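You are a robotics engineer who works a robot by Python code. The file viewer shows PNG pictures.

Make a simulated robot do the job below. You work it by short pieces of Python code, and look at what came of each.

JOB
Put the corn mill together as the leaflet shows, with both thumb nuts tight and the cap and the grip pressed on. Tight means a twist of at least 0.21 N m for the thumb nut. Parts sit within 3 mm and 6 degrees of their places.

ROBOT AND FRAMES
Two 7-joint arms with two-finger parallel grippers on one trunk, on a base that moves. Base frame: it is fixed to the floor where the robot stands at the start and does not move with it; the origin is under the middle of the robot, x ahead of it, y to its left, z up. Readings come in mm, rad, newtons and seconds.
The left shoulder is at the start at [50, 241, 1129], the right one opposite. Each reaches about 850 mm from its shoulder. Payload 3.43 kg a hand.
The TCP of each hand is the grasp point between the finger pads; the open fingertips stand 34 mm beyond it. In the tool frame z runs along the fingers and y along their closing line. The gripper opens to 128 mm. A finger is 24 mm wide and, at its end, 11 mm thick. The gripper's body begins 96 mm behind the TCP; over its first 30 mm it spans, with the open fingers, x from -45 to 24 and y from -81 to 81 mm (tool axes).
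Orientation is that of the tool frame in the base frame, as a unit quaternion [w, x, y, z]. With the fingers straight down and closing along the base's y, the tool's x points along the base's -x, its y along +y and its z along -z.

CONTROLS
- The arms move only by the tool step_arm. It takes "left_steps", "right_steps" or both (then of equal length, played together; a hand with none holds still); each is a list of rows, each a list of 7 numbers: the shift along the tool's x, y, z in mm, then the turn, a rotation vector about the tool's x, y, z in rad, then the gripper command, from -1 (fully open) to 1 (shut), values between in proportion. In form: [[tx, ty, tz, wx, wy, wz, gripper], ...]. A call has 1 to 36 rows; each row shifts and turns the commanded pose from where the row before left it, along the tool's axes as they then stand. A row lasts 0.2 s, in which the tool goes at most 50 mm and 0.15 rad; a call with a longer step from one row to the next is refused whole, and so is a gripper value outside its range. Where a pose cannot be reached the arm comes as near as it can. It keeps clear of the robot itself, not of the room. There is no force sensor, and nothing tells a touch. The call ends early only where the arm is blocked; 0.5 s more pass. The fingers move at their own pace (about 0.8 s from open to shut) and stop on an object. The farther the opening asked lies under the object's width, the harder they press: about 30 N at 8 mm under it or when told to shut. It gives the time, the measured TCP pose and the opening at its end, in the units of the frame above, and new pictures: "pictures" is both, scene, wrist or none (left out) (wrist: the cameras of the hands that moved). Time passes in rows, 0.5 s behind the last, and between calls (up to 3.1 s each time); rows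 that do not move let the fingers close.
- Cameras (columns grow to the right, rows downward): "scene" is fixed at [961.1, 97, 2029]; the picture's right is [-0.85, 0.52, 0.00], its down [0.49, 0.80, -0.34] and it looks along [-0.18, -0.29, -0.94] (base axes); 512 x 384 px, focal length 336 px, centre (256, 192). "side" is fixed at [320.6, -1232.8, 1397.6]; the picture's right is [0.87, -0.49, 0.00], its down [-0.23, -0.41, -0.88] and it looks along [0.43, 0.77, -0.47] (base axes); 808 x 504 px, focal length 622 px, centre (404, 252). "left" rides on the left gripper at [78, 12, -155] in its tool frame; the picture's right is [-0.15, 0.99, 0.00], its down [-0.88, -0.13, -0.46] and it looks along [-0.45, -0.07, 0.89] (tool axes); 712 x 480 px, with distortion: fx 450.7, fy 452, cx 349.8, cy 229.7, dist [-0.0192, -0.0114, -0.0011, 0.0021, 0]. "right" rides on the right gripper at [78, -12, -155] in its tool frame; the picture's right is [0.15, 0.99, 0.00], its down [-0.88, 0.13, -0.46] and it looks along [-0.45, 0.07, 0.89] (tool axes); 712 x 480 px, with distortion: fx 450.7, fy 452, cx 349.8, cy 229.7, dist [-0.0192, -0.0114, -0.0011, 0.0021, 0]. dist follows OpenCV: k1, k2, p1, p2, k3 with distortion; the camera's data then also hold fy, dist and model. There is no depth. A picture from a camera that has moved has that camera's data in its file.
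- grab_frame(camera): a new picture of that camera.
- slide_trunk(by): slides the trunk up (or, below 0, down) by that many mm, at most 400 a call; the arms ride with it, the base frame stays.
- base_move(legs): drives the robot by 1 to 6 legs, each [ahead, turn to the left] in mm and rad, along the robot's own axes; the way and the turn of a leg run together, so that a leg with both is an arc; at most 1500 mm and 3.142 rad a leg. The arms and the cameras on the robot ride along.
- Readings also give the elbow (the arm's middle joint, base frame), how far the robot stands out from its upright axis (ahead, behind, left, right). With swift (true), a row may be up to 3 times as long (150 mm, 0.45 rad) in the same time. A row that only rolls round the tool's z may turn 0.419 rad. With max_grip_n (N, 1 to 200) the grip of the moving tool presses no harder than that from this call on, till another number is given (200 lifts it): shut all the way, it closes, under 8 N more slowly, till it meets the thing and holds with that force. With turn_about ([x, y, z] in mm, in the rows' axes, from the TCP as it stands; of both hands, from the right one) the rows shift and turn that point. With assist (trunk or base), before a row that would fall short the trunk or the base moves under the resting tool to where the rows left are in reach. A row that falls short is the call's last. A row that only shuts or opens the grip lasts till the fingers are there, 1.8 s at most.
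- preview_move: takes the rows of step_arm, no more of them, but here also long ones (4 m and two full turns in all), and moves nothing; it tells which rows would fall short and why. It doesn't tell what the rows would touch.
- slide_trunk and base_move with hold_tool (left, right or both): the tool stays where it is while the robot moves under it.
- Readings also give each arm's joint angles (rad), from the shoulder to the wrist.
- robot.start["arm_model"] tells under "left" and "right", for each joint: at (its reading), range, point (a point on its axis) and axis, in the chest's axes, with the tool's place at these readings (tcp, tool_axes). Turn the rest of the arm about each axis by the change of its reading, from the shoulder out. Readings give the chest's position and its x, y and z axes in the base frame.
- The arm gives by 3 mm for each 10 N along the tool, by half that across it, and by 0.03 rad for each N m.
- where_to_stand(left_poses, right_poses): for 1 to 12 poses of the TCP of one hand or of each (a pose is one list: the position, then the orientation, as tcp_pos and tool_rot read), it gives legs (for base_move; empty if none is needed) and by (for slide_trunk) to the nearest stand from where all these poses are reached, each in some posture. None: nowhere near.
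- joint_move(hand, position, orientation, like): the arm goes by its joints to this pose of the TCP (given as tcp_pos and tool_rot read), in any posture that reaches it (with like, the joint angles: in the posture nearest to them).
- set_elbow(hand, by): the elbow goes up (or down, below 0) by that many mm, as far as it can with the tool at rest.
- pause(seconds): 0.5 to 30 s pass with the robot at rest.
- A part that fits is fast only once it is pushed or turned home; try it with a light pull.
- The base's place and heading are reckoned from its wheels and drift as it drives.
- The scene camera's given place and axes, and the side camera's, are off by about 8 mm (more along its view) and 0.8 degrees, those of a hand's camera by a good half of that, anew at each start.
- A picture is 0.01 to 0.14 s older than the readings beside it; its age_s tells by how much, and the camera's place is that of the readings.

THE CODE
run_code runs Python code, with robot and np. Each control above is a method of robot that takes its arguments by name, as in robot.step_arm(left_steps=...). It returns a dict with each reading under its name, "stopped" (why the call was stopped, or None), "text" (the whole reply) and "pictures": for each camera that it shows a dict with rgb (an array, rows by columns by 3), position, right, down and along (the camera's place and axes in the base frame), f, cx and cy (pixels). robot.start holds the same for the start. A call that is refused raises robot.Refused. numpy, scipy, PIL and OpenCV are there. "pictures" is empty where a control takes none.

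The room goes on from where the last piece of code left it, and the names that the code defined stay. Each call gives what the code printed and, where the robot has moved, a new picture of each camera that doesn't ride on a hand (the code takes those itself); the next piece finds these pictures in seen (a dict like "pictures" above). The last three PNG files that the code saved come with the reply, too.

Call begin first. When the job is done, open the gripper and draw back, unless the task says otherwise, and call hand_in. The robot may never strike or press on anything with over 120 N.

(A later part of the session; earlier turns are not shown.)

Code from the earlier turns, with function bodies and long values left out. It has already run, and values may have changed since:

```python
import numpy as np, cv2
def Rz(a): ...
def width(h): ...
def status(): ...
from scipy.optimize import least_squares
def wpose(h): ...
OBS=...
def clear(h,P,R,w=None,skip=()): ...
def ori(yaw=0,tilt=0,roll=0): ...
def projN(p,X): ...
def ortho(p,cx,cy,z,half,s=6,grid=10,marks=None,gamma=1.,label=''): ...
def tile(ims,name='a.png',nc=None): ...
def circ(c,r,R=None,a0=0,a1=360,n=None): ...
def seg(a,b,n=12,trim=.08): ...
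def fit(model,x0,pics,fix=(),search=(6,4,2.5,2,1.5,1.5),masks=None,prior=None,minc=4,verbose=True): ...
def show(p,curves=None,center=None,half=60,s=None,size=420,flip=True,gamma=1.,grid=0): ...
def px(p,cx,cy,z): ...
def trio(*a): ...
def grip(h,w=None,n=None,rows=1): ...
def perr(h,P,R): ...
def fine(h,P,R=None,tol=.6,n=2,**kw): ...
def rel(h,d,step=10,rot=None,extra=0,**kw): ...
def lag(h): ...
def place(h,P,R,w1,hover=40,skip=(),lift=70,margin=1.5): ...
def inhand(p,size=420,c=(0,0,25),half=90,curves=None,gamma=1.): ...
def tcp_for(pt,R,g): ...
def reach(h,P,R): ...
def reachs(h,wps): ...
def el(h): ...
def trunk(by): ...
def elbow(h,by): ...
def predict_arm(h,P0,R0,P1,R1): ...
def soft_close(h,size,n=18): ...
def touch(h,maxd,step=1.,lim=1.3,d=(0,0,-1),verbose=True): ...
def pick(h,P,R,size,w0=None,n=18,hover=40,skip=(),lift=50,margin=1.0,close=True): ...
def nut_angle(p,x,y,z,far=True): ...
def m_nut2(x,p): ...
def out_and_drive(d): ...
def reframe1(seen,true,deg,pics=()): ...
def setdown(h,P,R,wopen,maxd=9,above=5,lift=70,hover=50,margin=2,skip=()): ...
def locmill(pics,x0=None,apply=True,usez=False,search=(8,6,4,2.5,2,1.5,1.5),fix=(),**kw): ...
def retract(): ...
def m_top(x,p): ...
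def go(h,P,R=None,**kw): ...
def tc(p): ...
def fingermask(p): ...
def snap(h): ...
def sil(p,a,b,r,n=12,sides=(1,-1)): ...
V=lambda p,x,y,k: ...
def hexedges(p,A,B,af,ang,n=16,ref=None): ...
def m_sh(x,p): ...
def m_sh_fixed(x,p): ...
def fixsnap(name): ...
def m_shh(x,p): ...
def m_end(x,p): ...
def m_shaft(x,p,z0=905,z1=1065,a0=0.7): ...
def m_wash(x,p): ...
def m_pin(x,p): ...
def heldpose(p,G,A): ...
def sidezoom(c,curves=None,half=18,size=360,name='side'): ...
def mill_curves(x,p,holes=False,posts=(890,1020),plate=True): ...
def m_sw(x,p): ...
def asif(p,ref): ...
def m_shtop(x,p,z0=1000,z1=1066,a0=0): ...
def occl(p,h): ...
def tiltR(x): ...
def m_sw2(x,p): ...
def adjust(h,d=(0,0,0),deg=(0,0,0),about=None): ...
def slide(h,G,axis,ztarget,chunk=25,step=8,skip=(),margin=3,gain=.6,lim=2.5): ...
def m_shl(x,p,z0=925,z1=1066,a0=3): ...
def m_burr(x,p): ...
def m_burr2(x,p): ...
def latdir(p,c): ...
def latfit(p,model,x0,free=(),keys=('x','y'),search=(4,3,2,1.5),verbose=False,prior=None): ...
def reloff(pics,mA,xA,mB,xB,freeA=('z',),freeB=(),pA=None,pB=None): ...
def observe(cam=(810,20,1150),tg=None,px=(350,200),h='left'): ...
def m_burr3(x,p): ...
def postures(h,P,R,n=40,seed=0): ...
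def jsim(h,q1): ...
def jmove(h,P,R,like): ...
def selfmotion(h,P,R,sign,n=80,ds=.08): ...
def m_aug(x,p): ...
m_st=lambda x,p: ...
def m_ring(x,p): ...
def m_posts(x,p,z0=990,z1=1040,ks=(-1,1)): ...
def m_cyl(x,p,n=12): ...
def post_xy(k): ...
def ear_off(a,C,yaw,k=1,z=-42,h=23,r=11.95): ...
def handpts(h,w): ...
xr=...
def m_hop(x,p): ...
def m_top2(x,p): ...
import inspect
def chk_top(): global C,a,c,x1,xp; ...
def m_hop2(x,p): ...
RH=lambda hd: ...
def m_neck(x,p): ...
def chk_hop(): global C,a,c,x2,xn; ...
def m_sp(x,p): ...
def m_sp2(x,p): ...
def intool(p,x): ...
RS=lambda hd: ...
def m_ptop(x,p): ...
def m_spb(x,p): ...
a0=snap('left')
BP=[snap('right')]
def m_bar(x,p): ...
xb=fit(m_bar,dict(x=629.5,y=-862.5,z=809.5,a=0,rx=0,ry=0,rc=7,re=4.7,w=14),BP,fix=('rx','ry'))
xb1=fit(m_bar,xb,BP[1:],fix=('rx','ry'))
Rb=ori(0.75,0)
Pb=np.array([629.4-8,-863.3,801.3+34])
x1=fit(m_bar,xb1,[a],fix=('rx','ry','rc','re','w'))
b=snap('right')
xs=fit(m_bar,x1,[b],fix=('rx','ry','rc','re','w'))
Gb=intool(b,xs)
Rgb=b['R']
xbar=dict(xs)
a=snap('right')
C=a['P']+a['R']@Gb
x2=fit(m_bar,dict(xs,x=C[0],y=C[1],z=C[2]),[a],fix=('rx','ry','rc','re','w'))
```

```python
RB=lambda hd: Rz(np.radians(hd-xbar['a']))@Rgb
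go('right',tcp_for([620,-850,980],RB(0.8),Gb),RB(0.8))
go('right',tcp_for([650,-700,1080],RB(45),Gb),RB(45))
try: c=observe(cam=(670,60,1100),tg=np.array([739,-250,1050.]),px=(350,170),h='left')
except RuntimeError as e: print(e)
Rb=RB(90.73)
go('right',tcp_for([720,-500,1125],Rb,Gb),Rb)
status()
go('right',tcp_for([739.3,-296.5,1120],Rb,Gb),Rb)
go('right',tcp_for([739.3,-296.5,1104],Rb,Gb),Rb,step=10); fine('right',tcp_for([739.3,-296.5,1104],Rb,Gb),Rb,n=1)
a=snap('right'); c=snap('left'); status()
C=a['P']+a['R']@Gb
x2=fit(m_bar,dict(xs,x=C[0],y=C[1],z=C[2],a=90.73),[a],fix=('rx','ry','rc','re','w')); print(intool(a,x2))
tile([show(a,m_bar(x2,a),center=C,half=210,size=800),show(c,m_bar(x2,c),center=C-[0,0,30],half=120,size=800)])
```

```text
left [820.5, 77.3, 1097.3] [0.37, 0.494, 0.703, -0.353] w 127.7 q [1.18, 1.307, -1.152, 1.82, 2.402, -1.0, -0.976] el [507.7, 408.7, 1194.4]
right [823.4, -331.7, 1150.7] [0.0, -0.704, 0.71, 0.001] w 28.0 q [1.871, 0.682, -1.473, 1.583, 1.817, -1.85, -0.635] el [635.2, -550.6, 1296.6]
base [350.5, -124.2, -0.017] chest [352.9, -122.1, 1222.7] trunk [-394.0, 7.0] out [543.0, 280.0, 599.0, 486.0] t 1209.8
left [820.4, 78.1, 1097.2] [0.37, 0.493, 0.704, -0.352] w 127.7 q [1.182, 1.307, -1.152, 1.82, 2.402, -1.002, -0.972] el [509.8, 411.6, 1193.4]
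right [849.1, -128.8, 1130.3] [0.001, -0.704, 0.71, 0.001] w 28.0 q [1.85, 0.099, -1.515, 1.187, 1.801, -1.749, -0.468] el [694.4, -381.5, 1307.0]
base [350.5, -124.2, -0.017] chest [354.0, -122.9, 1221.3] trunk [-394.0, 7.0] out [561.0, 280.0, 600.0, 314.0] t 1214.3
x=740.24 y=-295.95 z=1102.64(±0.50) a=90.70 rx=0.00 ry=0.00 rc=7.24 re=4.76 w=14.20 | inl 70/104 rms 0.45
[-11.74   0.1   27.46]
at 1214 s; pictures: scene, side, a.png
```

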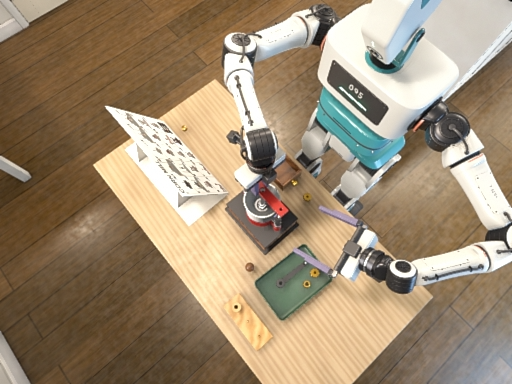

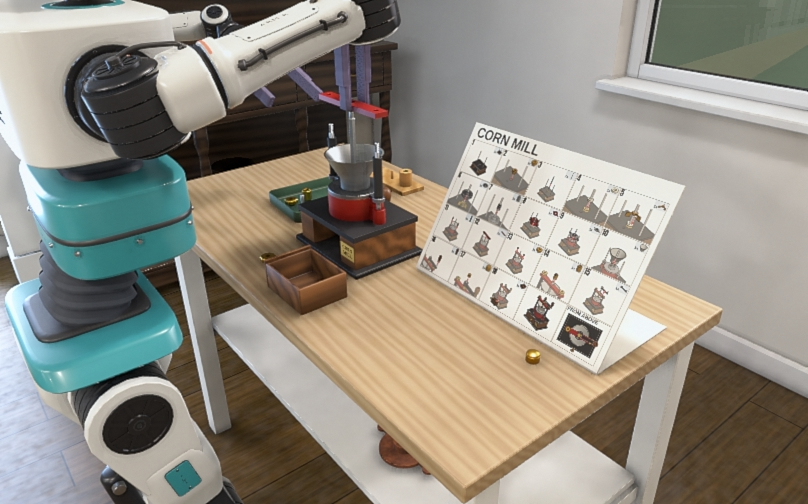

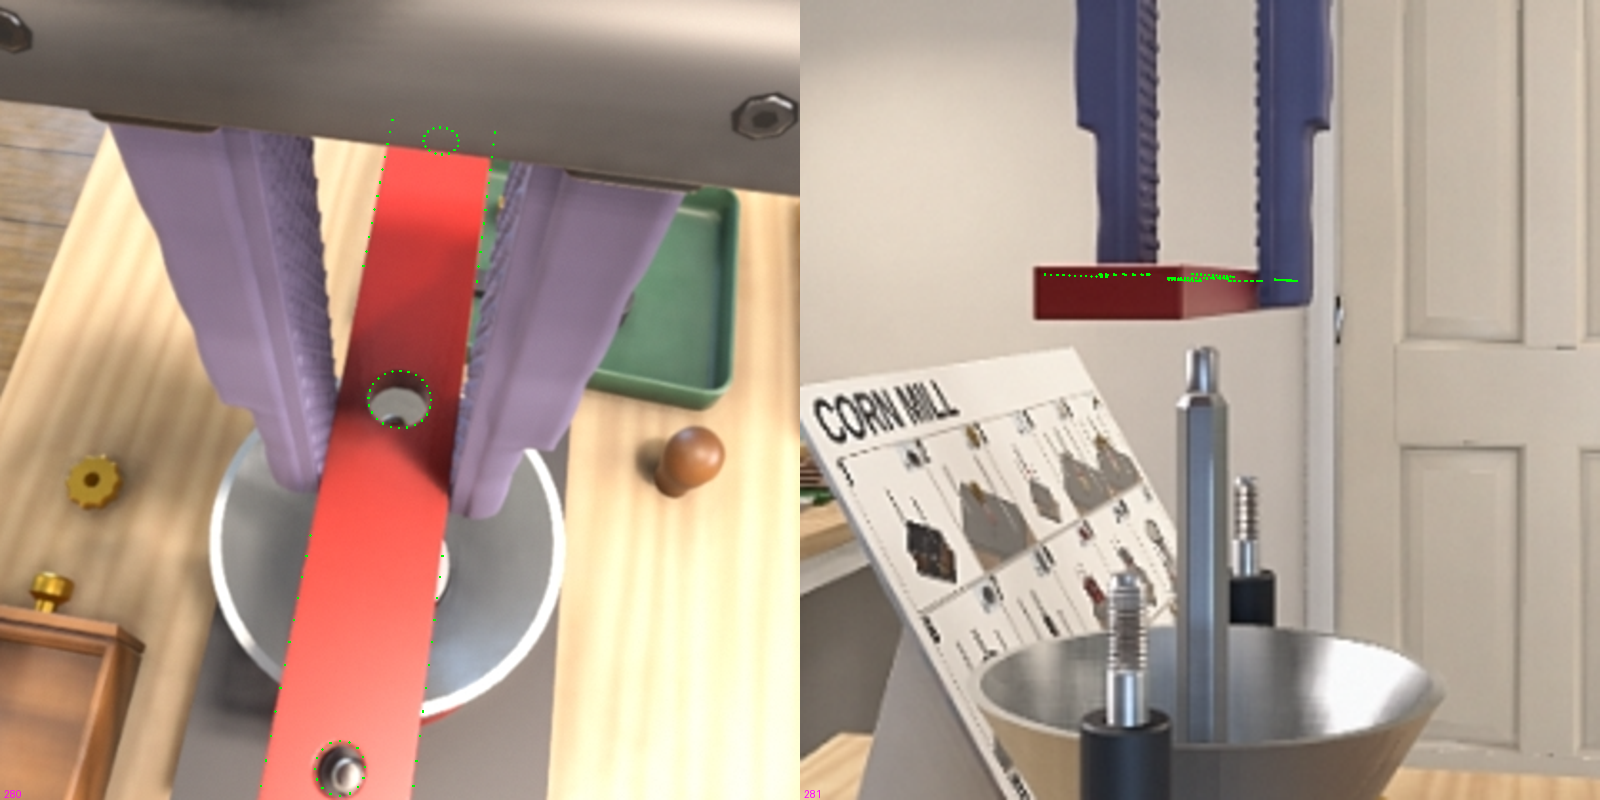

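```python
r=touch('right',16,2,lim=2.0)
a=snap('right'); c=snap('left'); C=a['P']+a['R']@Gb; print(C)
x2=fit(m_bar,dict(xs,x=C[0],y=C[1],z=C[2],a=90.73),[a],fix=('rx','ry','rc','re','w','z'))
tile([show(a,m_bar(x2,a),center=C,half=35,size=500),show(a,m_bar(x2,a),center=C-[0,78,0],half=35,size=500),show(c,None,center=C-[0,0,10],half=60,size=500)])
```

```text
touch [(2.0, 0.6), (4.0, -0.7), (6.0, -0.4), (8.0, -0.2), (10.0, 0.3), (12.0, 0.6), (14.0, 0.2), (16.0, -0.1)] free pos [ 740.34 -308.12 1113.87]
[ 740.11 -296.86 1087.5 ]
x=740.22 y=-296.72 z=1087.50 a=90.62 rx=0.00 ry=0.00 rc=7.24 re=4.76 w=14.20 | inl 70/104 rms 0.44
at 1219 s; pictures: scene, side, a.png
```

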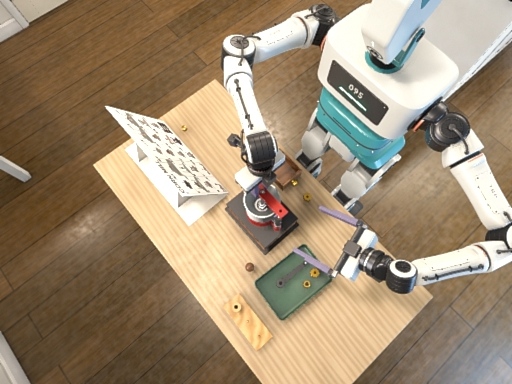

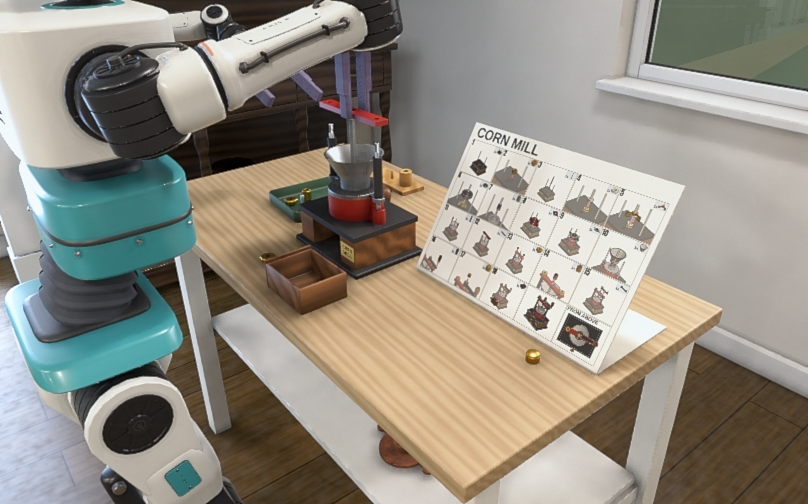

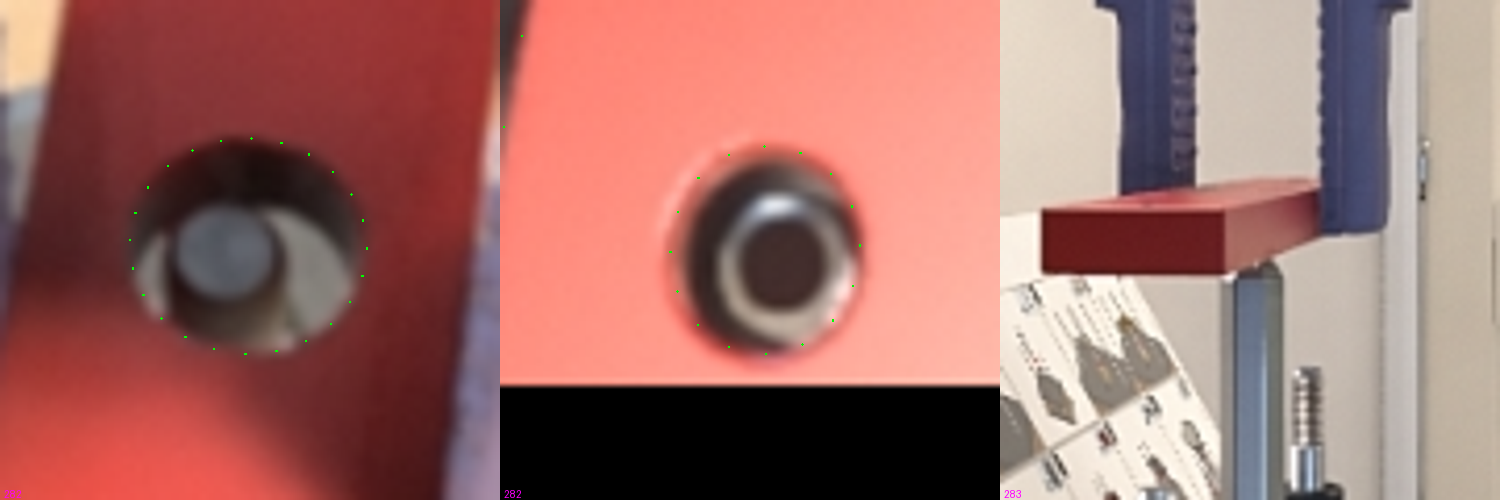

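```python
rel('right',[-1.5,0,0],5)
r=touch('right',14,2,lim=2.0)
if not r: r=touch('right',16,4,lim=2.0)
def m_ptop2(x,p): return [circ(np.array([x['x'],x['y'],x['z']]),x['r'],np.eye(3),n=20)]
def chk_bar():
    global a,c,C,x2,xr
    a=snap('right'); c=snap('left'); C=a['P']+a['R']@Gb; print(C)
    x2=fit(m_bar,dict(xs,x=C[0],y=C[1],z=C[2],a=90.73),[a],fix=('rx','ry','rc','re','w','z'))
    hR=np.array([x2['x'],x2['y'],x2['z']])+Rz(np.radians(x2['a']))@[-78,0,0]
    xr=fit(m_ptop2,dict(x=hR[0],y=hR[1],z=1044.5,r=2.8),[a],fix=('z',))
    print('post-hole R',xr['x']-hR[0],xr['y']-hR[1])
    tile([show(a,m_bar(x2,a),center=C,half=35,size=500),show(a,m_bar(x2,a)+m_ptop2(xr,a),center=C-[0,78,0],half=35,size=500),show(c,None,center=C+[0,78,-8],half=50,size=500)])
chk_bar()
```

```text
touch [(2.0, -0.3), (4.0, -0.4), (6.0, -0.2), (8.0, -0.3), (10.0, -0.1), (12.0, -0.4), (14.0, 0.1)] free pos [ 738.21 -307.43 1100.16]
touch [(4.0, -0.1), (8.0, -0.5), (12.0, -0.1), (16.0, 0.4)] free pos [ 736.75 -308.59 1084.6 ]
[ 737.08 -297.13 1058.23]
x=737.21 y=-297.15 z=1058.23 a=90.66 rx=0.00 ry=0.00 rc=7.24 re=4.76 w=14.20 | inl 65/104 rms 0.45
x=738.16 y=-373.65 z=1044.50 r=2.62 | inl 12/20 rms 0.48
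post-hole R 0.04526326539939873 1.4967487998994216
at 1226 s; pictures: scene, side, a.png
```

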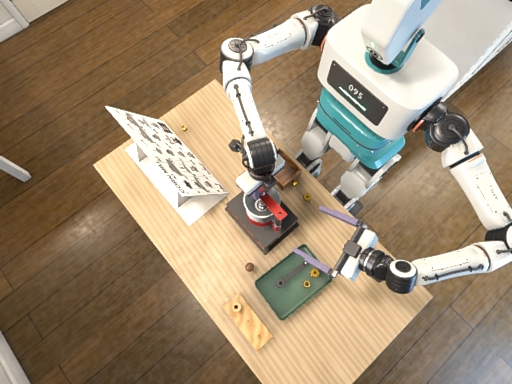

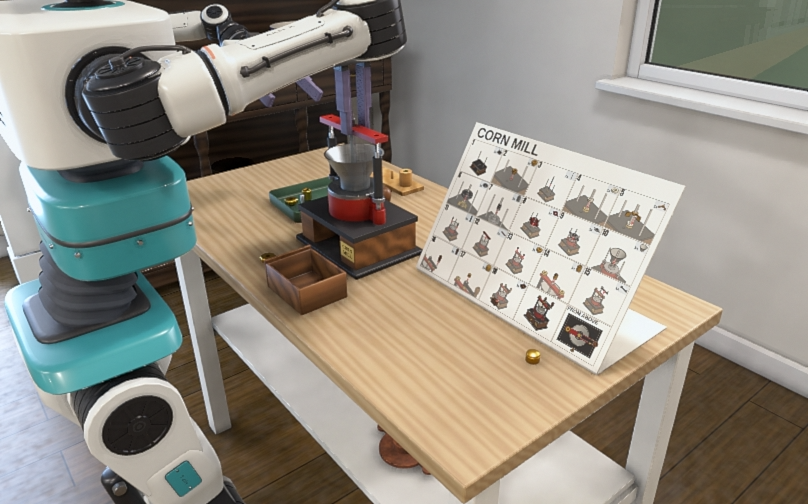

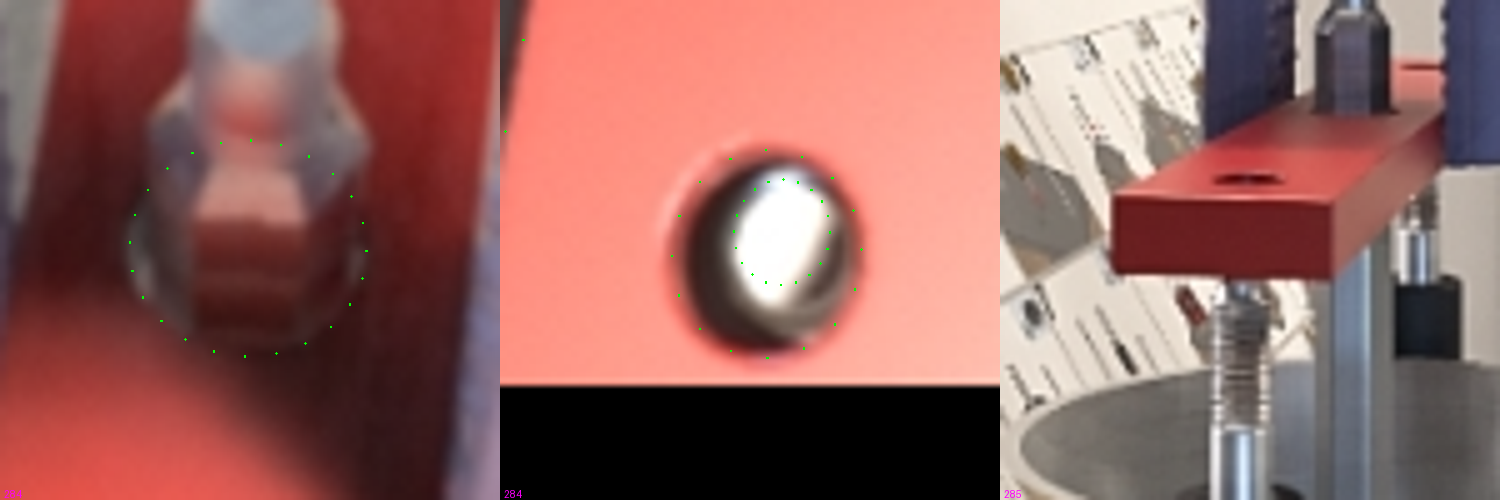

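```python
adjust('right',(0.55,0.5,0),(0,0,-0.2),about=C)
r=touch('right',15,1.5,lim=1.8)
chk_bar()
```

```text
touch [(1.5, 0.1), (3.0, -0.1), (4.5, -0.1), (6.0, 0.5), (7.5, -0.5), (9.0, 0.1), (10.5, -0.3), (12.0, 0.4), (13.5, -0.2), (15.0, 0.2)] free pos [ 739.24 -307.87 1069.78]
[ 739.08 -296.45 1043.02]
x=739.09 y=-296.45 z=1043.02 a=90.64 rx=0.00 ry=0.00 rc=7.24 re=4.76 w=14.20 | inl 64/104 rms 0.45
x=740.33 y=-373.93 z=1044.50 r=3.10 | inl 20/20 rms 0.19
post-hole R 0.37250401747985507 0.5231707421053784
at 1231 s; pictures: scene, side, a.png
```

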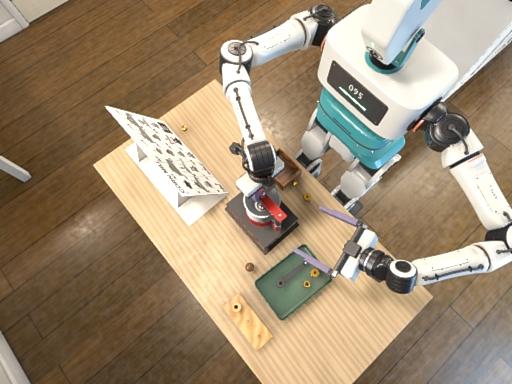

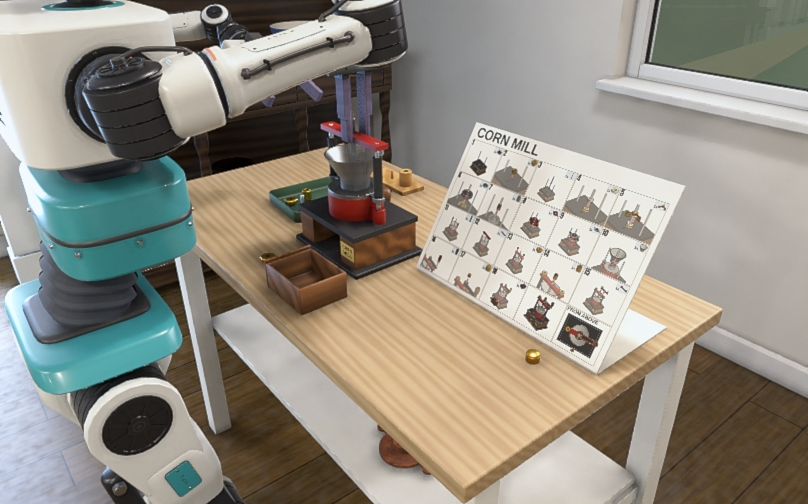

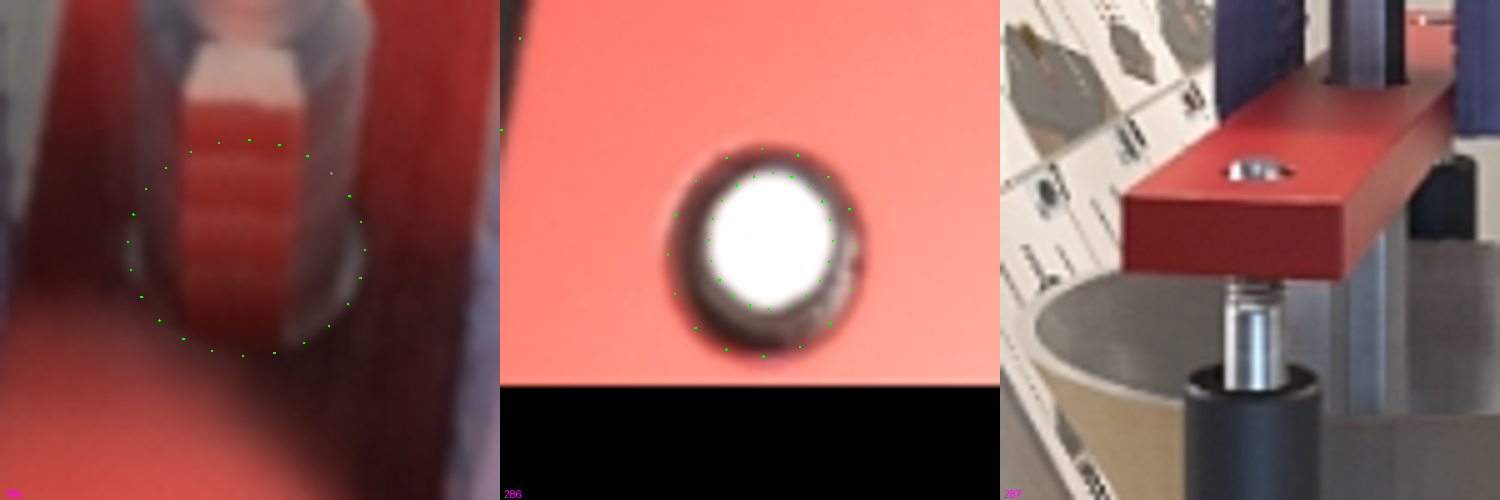

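```python
rel('right',[0.4,0.4,0],5)
r=touch('right',23,1.5,lim=1.7)
a=snap('right'); c=snap('left'); C=a['P']+a['R']@Gb; print(C)
tile([show(a,None,center=C,half=210,size=700),show(c,None,center=C+[0,40,0],half=110,size=700)])
```

```text
touch [(1.5, 0.1), (3.0, -0.2), (4.5, 0.1), (6.0, -0.5), (7.5, 0.0), (9.0, 0.8), (10.5, 0.4), (12.0, 0.4), (13.5, 0.2), (15.0, 0.9), (16.5, 0.0), (18.0, 1.7)] HIT pos [ 738.05 -306.24 1053.13]
[ 738.26 -295.24 1026.6 ]
at 1237 s; pictures: scene, side, a.png
```

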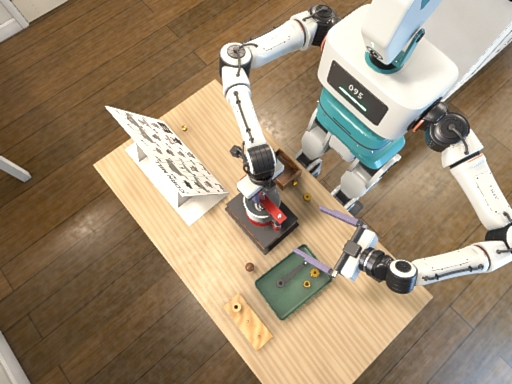

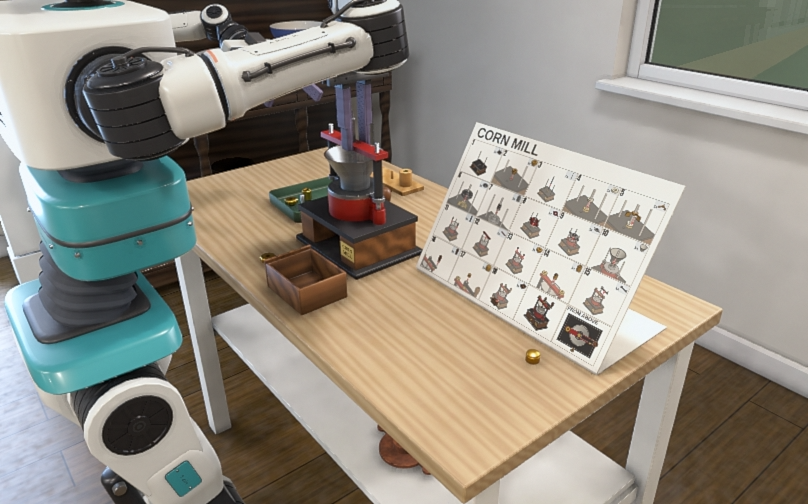

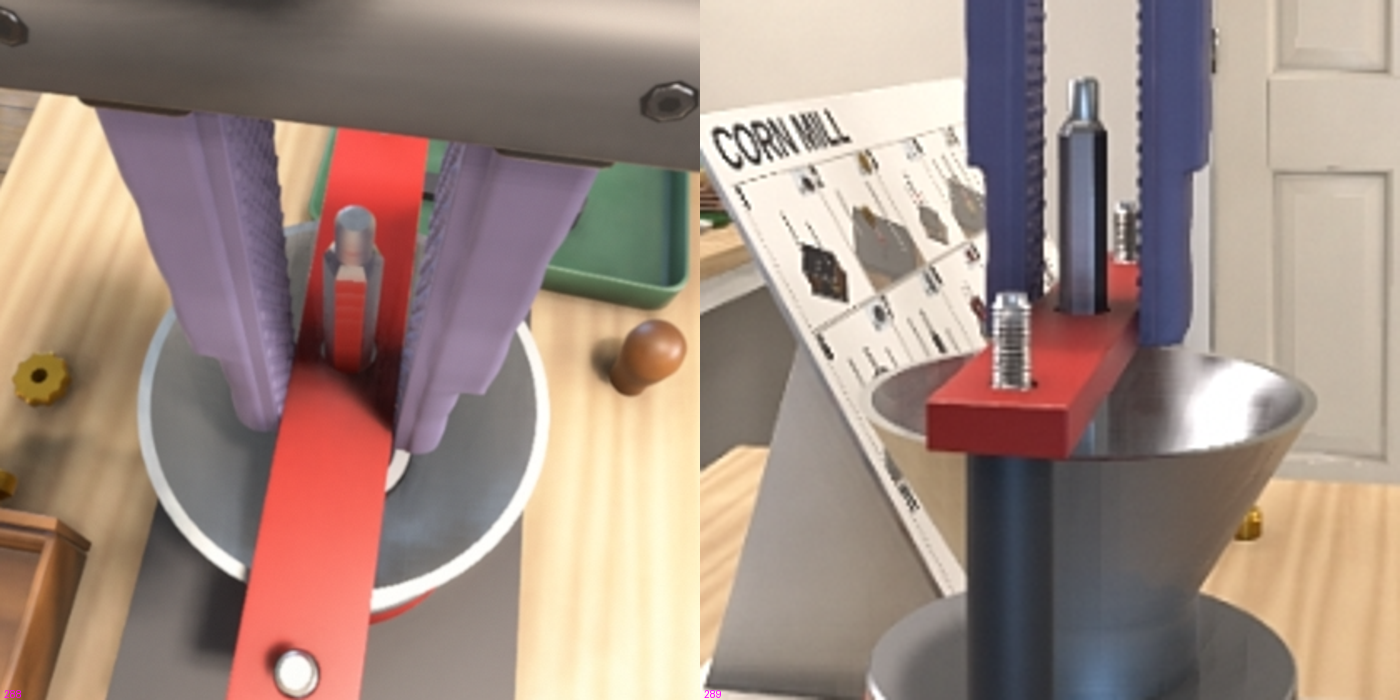

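```python
rel('right',[0,0,1.2],2); grip('right',None,6); grip('right',44)
rel('right',[0,0,30],10); rel('right',[0,0,75],20)
a=snap('right'); c2=snap('left')
x2=fit(m_bar,dict(xs,x=739,y=-296.3,z=1025.5,a=90.73),[a],fix=('rx','ry','rc','re','w'))
tile([show(c,None,center=C+[0,40,0],half=110,size=700),show(c2,None,center=C+[0,40,0],half=110,size=700)])
s=fixsnap('side') if False else None
OBS['bar']=('box',(739.3,-296.5,1021.5),(15,97,4.3))
```

```text
x=739.24 y=-295.56 z=1025.42(±0.90) a=90.85 rx=0.00 ry=0.00 rc=7.24 re=4.76 w=14.20 | inl 87/104 rms 0.40
at 1241 s; pictures: scene, side, a.png
```

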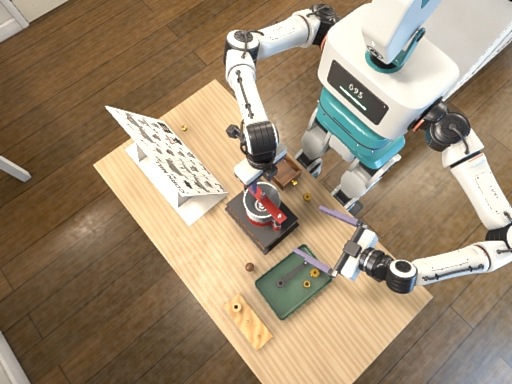

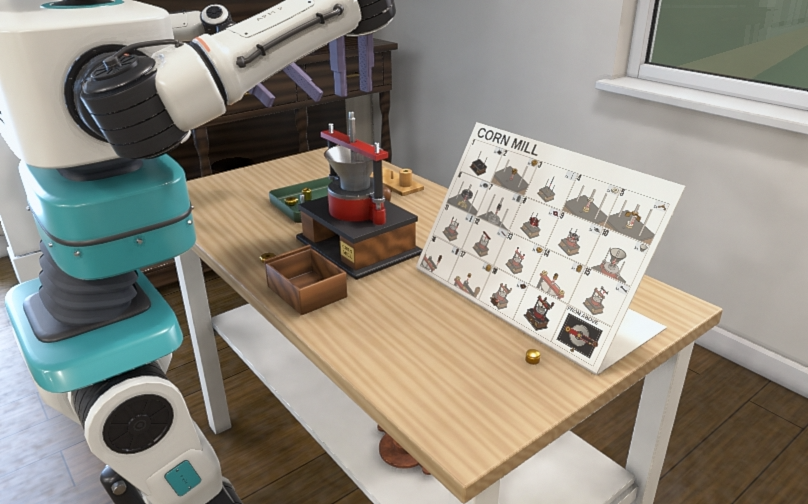

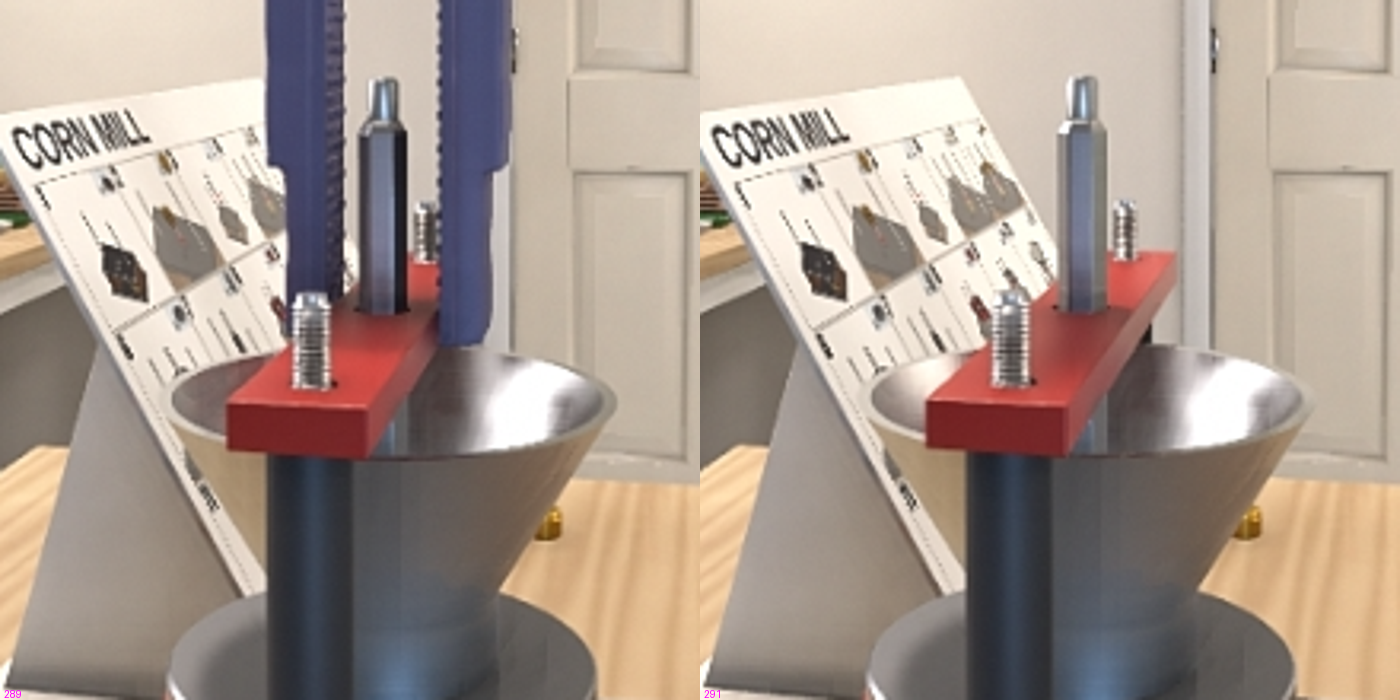

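```python
print([ (j['range']) for j in robot.start['arm_model']['left']['joints']] if 'joints' in robot.start['arm_model']['left'] else robot.start['arm_model']['left'].keys())
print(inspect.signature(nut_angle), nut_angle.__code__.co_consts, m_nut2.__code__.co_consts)
go('right',[720,-470,1150],ori(85,15)); grip('right',128)
c=observe(cam=(650,-680,1105),tg=np.array([740,-300,1040.]),px=(350,170),h='right')
NP=[]
go('left',[700,-10,1000],ori(-50,35)); 
go('left',[690,10,900],ori(-35,35)); NP.append(snap('left'))
go('left',[735,-25,910],ori(0,0)); NP.append(snap('left')); status()
tile([show(p,None,center=[742,-28,815],half=60,size=700) for p in NP])
```

```text
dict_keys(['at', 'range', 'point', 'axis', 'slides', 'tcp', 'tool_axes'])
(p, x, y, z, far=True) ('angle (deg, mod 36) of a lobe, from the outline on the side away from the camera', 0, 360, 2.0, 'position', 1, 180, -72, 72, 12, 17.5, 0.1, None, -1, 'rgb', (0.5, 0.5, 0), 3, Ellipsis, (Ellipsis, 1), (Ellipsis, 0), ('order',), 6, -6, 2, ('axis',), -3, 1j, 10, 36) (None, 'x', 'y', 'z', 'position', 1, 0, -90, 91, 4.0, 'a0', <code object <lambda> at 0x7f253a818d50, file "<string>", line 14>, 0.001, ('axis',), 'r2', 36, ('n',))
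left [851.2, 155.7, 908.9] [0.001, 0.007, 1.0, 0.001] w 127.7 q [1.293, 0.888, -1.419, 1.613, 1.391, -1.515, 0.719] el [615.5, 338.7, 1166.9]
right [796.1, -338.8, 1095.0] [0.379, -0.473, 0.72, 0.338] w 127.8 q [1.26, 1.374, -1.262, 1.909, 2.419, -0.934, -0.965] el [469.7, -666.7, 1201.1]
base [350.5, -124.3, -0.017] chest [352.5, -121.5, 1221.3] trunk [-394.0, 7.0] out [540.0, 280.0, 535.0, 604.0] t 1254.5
at 1255 s; pictures: scene, side, a.png
```

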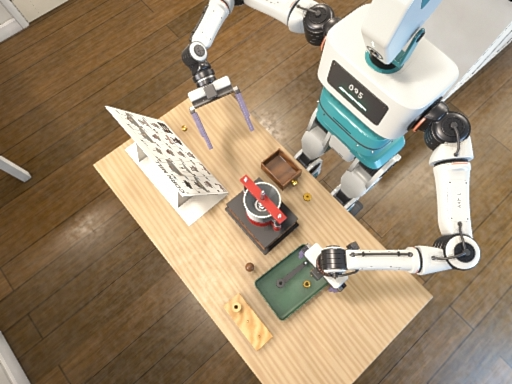

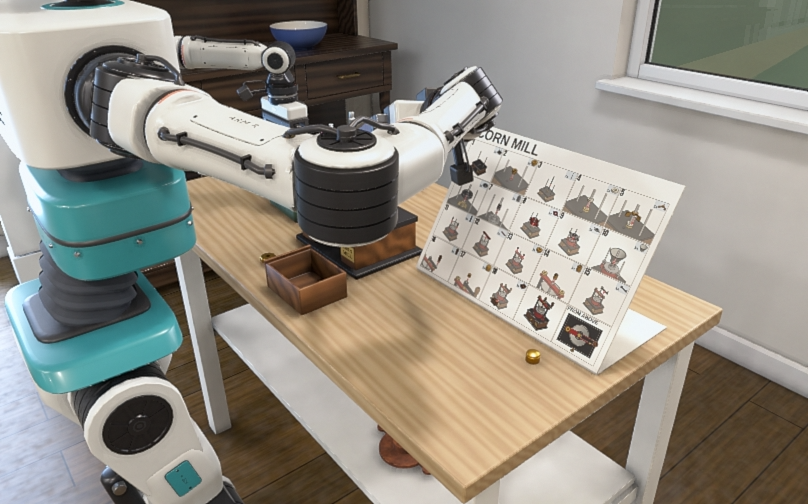

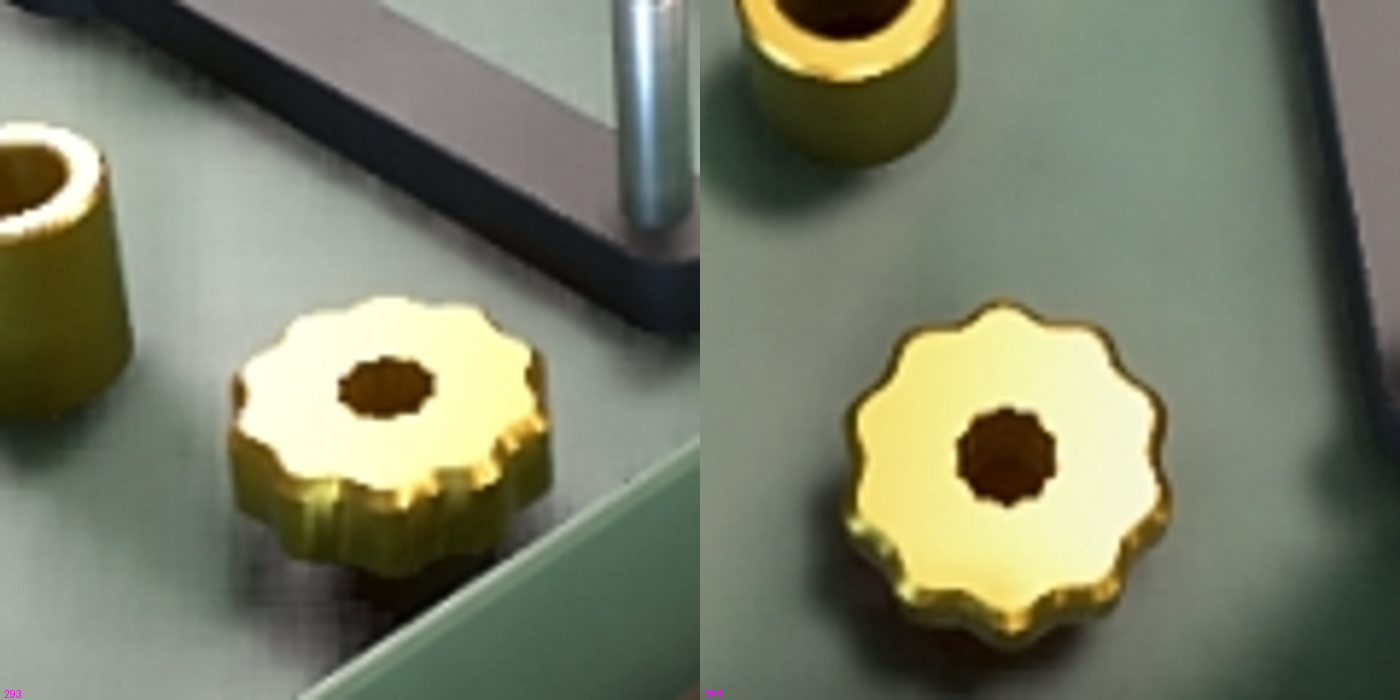

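```python
print(robot.start['arm_model']['left']['range'])
def m_hole(x,p): return [circ(np.array([x['x'],x['y'],x['z']]),x['r'],np.eye(3),n=30)]
xn=fit(m_hole,dict(x=742,y=-27.5,z=820,r=4.5),NP)
an=nut_angle(NP[1],xn['x'],xn['y'],xn['z']-0.8); print(an)
def nutcurve(c,a0,r0=14.3,amp=0.9,n=80):
    t=np.radians(np.arange(n)*360/n); r=r0+amp*np.cos(10*(t-np.radians(a0)))
    return np.c_[c[0]+r*np.cos(t),c[1]+r*np.sin(t),np.full(n,c[2])]
print(type(circ(np.zeros(3),1,np.eye(3),n=4)),circ(np.zeros(3),1,np.eye(3),n=4))
print(type(m_nut2), [np.shape(k) for k in m_hole(xn,NP[0])])
```

```text
[[-1.15192, 2.96706], [-0.40143, 2.56563], [-2.56563, 2.56563], [0.03491, 2.51327], [-2.86234, 2.86234], [-2.00713, 2.00713], [-3.00197, 3.00197]]
x=737.58 y=-28.61 z=818.80 r=5.21 | inl 29/60 rms 0.43
(32.1, 14.42, 0.11)
<class 'tuple'> (array([[ 0.71,  0.71,  0.  ],
       [-0.71,  0.71,  0.  ],
       [-0.71, -0.71,  0.  ],
       [ 0.71, -0.71,  0.  ]]), array([[-0.71,  0.71,  0.  ],
       [-0.71, -0.71,  0.  ],
       [ 0.71, -0.71,  0.  ],
       [ 0.71,  0.71,  0.  ]]))
<class 'function'> [(2, 30, 3)]
at 1255 s; pictures: none, as the robot has not moved
```

```python
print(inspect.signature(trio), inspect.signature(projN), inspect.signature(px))
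def unz(p,center,half,size,xy):
    c0=np.array(projN(p,np.array([center],float))).reshape(-1)[:2]; return c0-(np.array(xy,float)-size/2)*(2*half/size)
q0=unz(NP[0],[742,-28,815],60,700,(386,387)); q1=unz(NP[1],[742,-28,815],60,700,(307,456))
def tri2(obs,X0):
    f=lambda X: np.concatenate([np.array(projN(p,np.array([X]))).reshape(-1)[:2]-q for p,q in obs])
    s=least_squares(f,np.array(X0,float)); return s.x,s.fun
X,res=tri2([(NP[0],q0),(NP[1],q1)],[742,-28,815]); print(X,res)
def m_lobe(x,p):
    c=np.array([x['x'],x['y'],x['z']]); d=np.array(p['position'])-c; th=np.degrees(np.arctan2(d[1],d[0]))+180
    t=np.radians(th+np.arange(-88,89,3.)); k=np.cos(10*(t-np.radians(x['a'])))
    r=x['r']+x['amp']*k; P=np.c_[c[0]+r*np.cos(t),c[1]+r*np.sin(t),np.full(len(t),c[2]-1.0)]
    T=np.gradient(P,axis=0); T/=np.linalg.norm(T,axis=1)[:,None]
    return [(P,T),circ(c,x['ri'],np.eye(3),n=30)]
an=nut_angle(NP[1],X[0],X[1],X[2]-1); print(an)
xn=fit(m_lobe,dict(x=X[0],y=X[1],z=X[2],a=an[0],r=14.3,amp=.8,ri=4.5),NP,search=(3,2,2,1.5,1.5))
tile([show(p,m_lobe(xn,p),center=X,half=45,size=700) for p in NP])
```

```text
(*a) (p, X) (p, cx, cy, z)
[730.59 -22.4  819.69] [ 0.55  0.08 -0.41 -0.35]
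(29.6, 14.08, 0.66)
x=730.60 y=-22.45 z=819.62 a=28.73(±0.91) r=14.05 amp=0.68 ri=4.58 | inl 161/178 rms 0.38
at 1255 s; pictures: a.png
```

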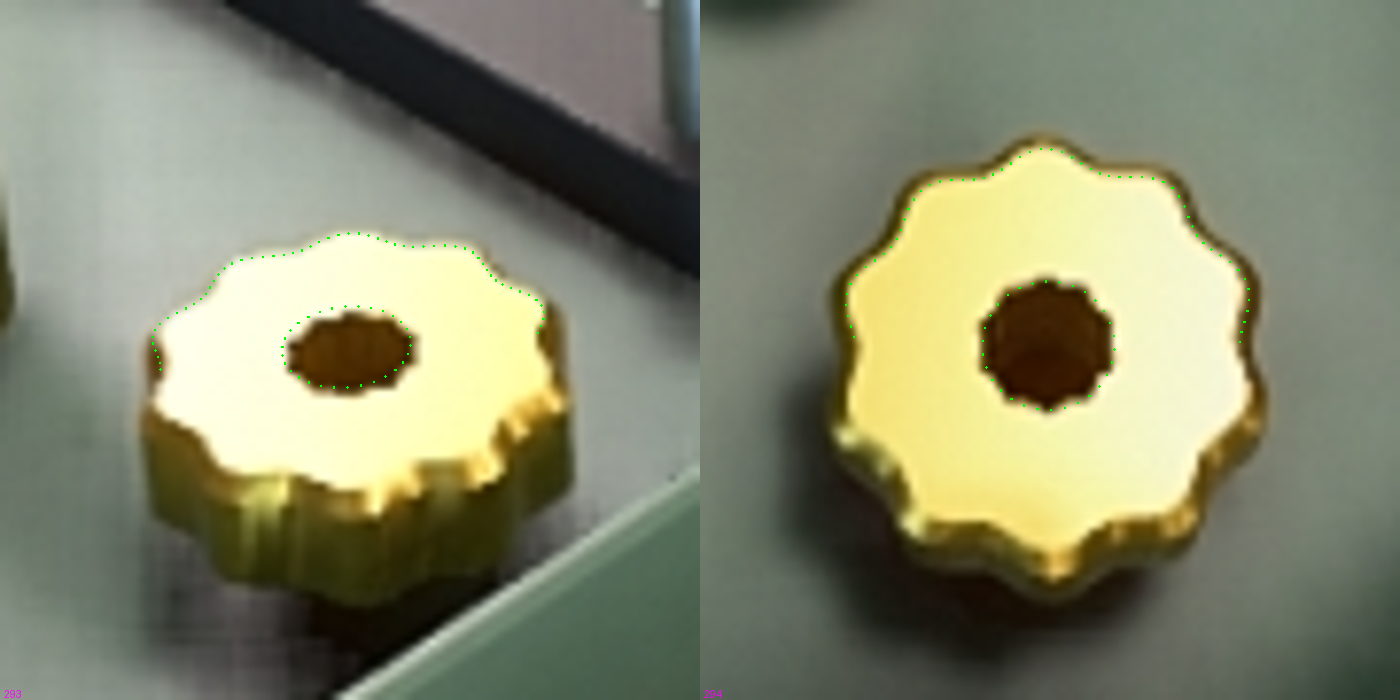

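```python
tile([ortho(NP[1],765,-45,819,100,s=5), ortho(NP[0],765,-45,819,100,s=5)])
```

```text
at 1255 s; pictures: a.png
```

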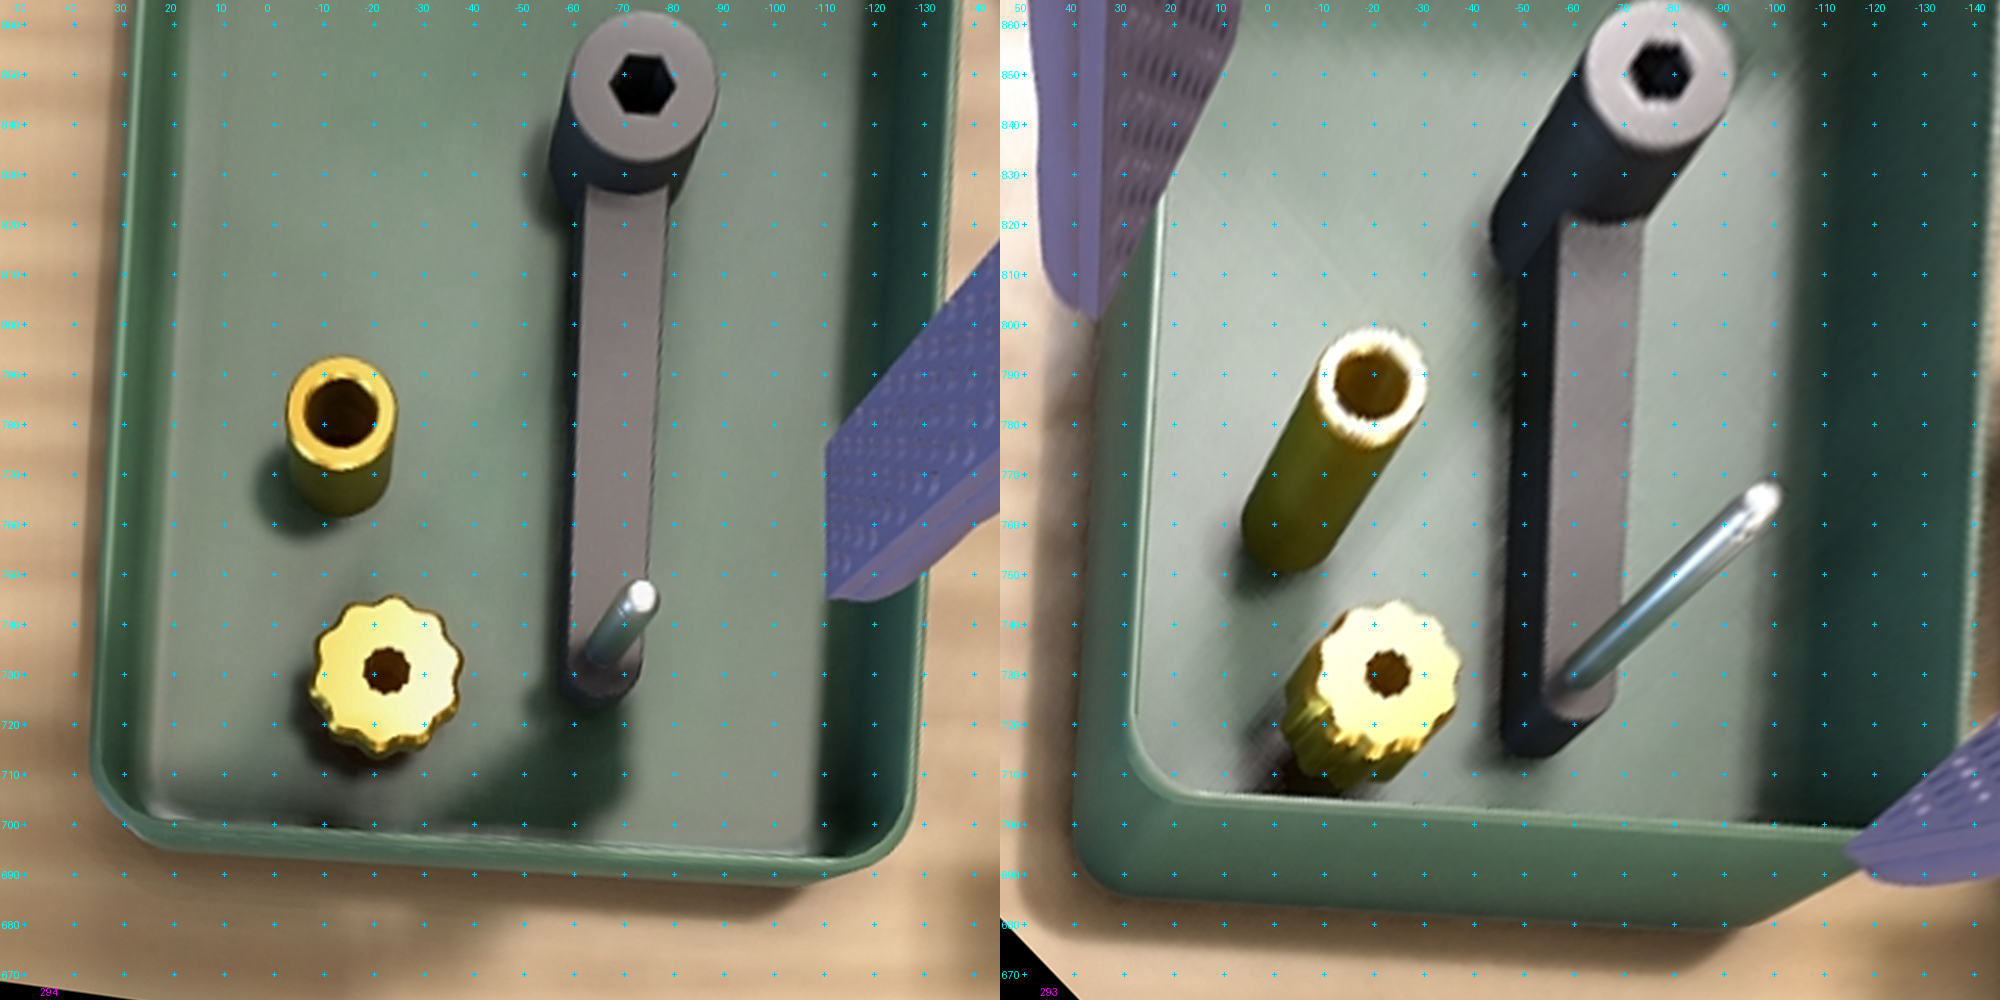

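```python
OBS['sleeve']=('cyl',777,-13.5,805,828,11); OBS['crank']=('box',(790,-70.5,810),(62,9,5),Rz(np.radians(-3))); OBS['crankhub']=('cyl',844,-73,805,826,15); OBS['crankpin']=('cyl',735,-67,805,846,4)
OBS['tray1']=('box',(696,-41.9,814),(3,82,14),OBS['tray1'][3])
OBS.pop('nut2')
Rn=ori(-7,0); Pn=np.array([730.6,-22.45,819.7-10.5+34])
grip('left',38)
go('left',Pn+[0,0,25],Rn,margin=3); fine('left',Pn+[0,0,25],Rn,n=1,margin=3)
a0=snap('left'); x1=fit(m_lobe,xn,[a0],fix=('z','r','amp','ri'),search=(3,2,2,1.5,1.5))
Pn[:2]=[x1['x'],x1['y']]
go('left',Pn,Rn,margin=2,step=8); fine('left',Pn,Rn,n=1,margin=2)
a=snap('left'); x2=fit(m_lobe,x1,[a],fix=('z','r','amp','ri'),search=(3,2,2,1.5,1.5)); print(intool(a,x2))
tile([show(a,m_lobe(x2,a),center=X,half=110,size=800)])
```

```text
Traceback (most recent call last):
  File "code183", line 6, in <module>
    go('left',Pn+[0,0,25],Rn,margin=3); fine('left',Pn+[0,0,25],Rn,n=1,margin=3)
    ~~^^^^^^^^^^^^^^^^^^^^^^^^^^^^^^^^
RuntimeError: too close (0.0, 'finger', 'crankpin', np.float64(1.0))
at 1260 s; pictures: scene, side
```

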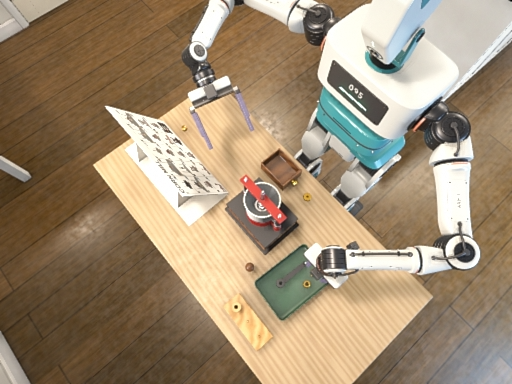

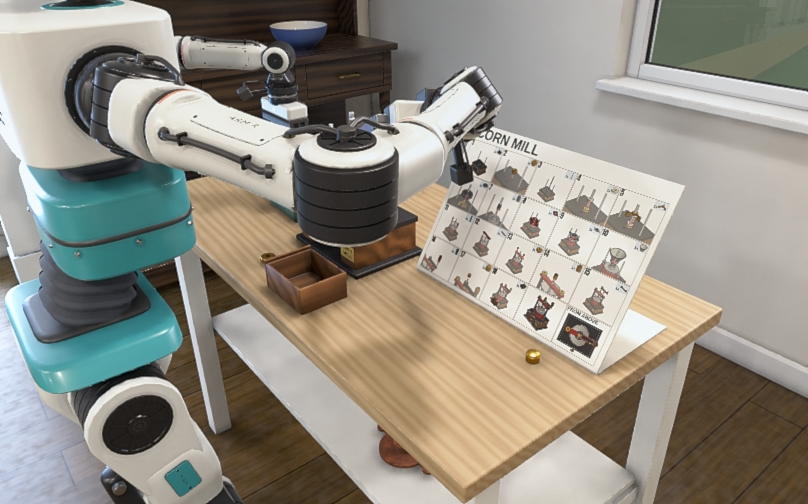

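```python
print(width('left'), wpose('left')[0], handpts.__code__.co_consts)
for hd in (-43,-7,29,65):
    for dz in (25,0):
        print(hd,dz,[(x[0],x[1],x[2]) for x in clear('left',Pn+[0,0,dz],ori(hd,0),38)[:3]])
```

```text
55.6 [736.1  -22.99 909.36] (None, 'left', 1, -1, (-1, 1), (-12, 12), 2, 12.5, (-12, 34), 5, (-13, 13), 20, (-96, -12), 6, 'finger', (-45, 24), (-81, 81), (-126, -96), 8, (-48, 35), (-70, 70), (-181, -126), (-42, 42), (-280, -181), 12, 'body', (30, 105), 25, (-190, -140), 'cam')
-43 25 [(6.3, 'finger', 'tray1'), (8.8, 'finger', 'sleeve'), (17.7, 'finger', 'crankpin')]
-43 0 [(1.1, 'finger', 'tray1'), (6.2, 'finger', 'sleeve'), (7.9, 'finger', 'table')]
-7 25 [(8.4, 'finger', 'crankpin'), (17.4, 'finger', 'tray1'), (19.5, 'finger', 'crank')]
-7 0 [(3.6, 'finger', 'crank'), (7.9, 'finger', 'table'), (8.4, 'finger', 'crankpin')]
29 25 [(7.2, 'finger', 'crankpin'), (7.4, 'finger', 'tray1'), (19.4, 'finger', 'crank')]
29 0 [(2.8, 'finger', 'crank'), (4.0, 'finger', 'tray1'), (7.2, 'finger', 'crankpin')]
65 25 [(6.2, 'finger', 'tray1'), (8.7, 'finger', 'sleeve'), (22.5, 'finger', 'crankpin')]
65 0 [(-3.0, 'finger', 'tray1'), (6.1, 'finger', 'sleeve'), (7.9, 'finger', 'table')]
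at 1260 s; pictures: none, as the robot has not moved
```

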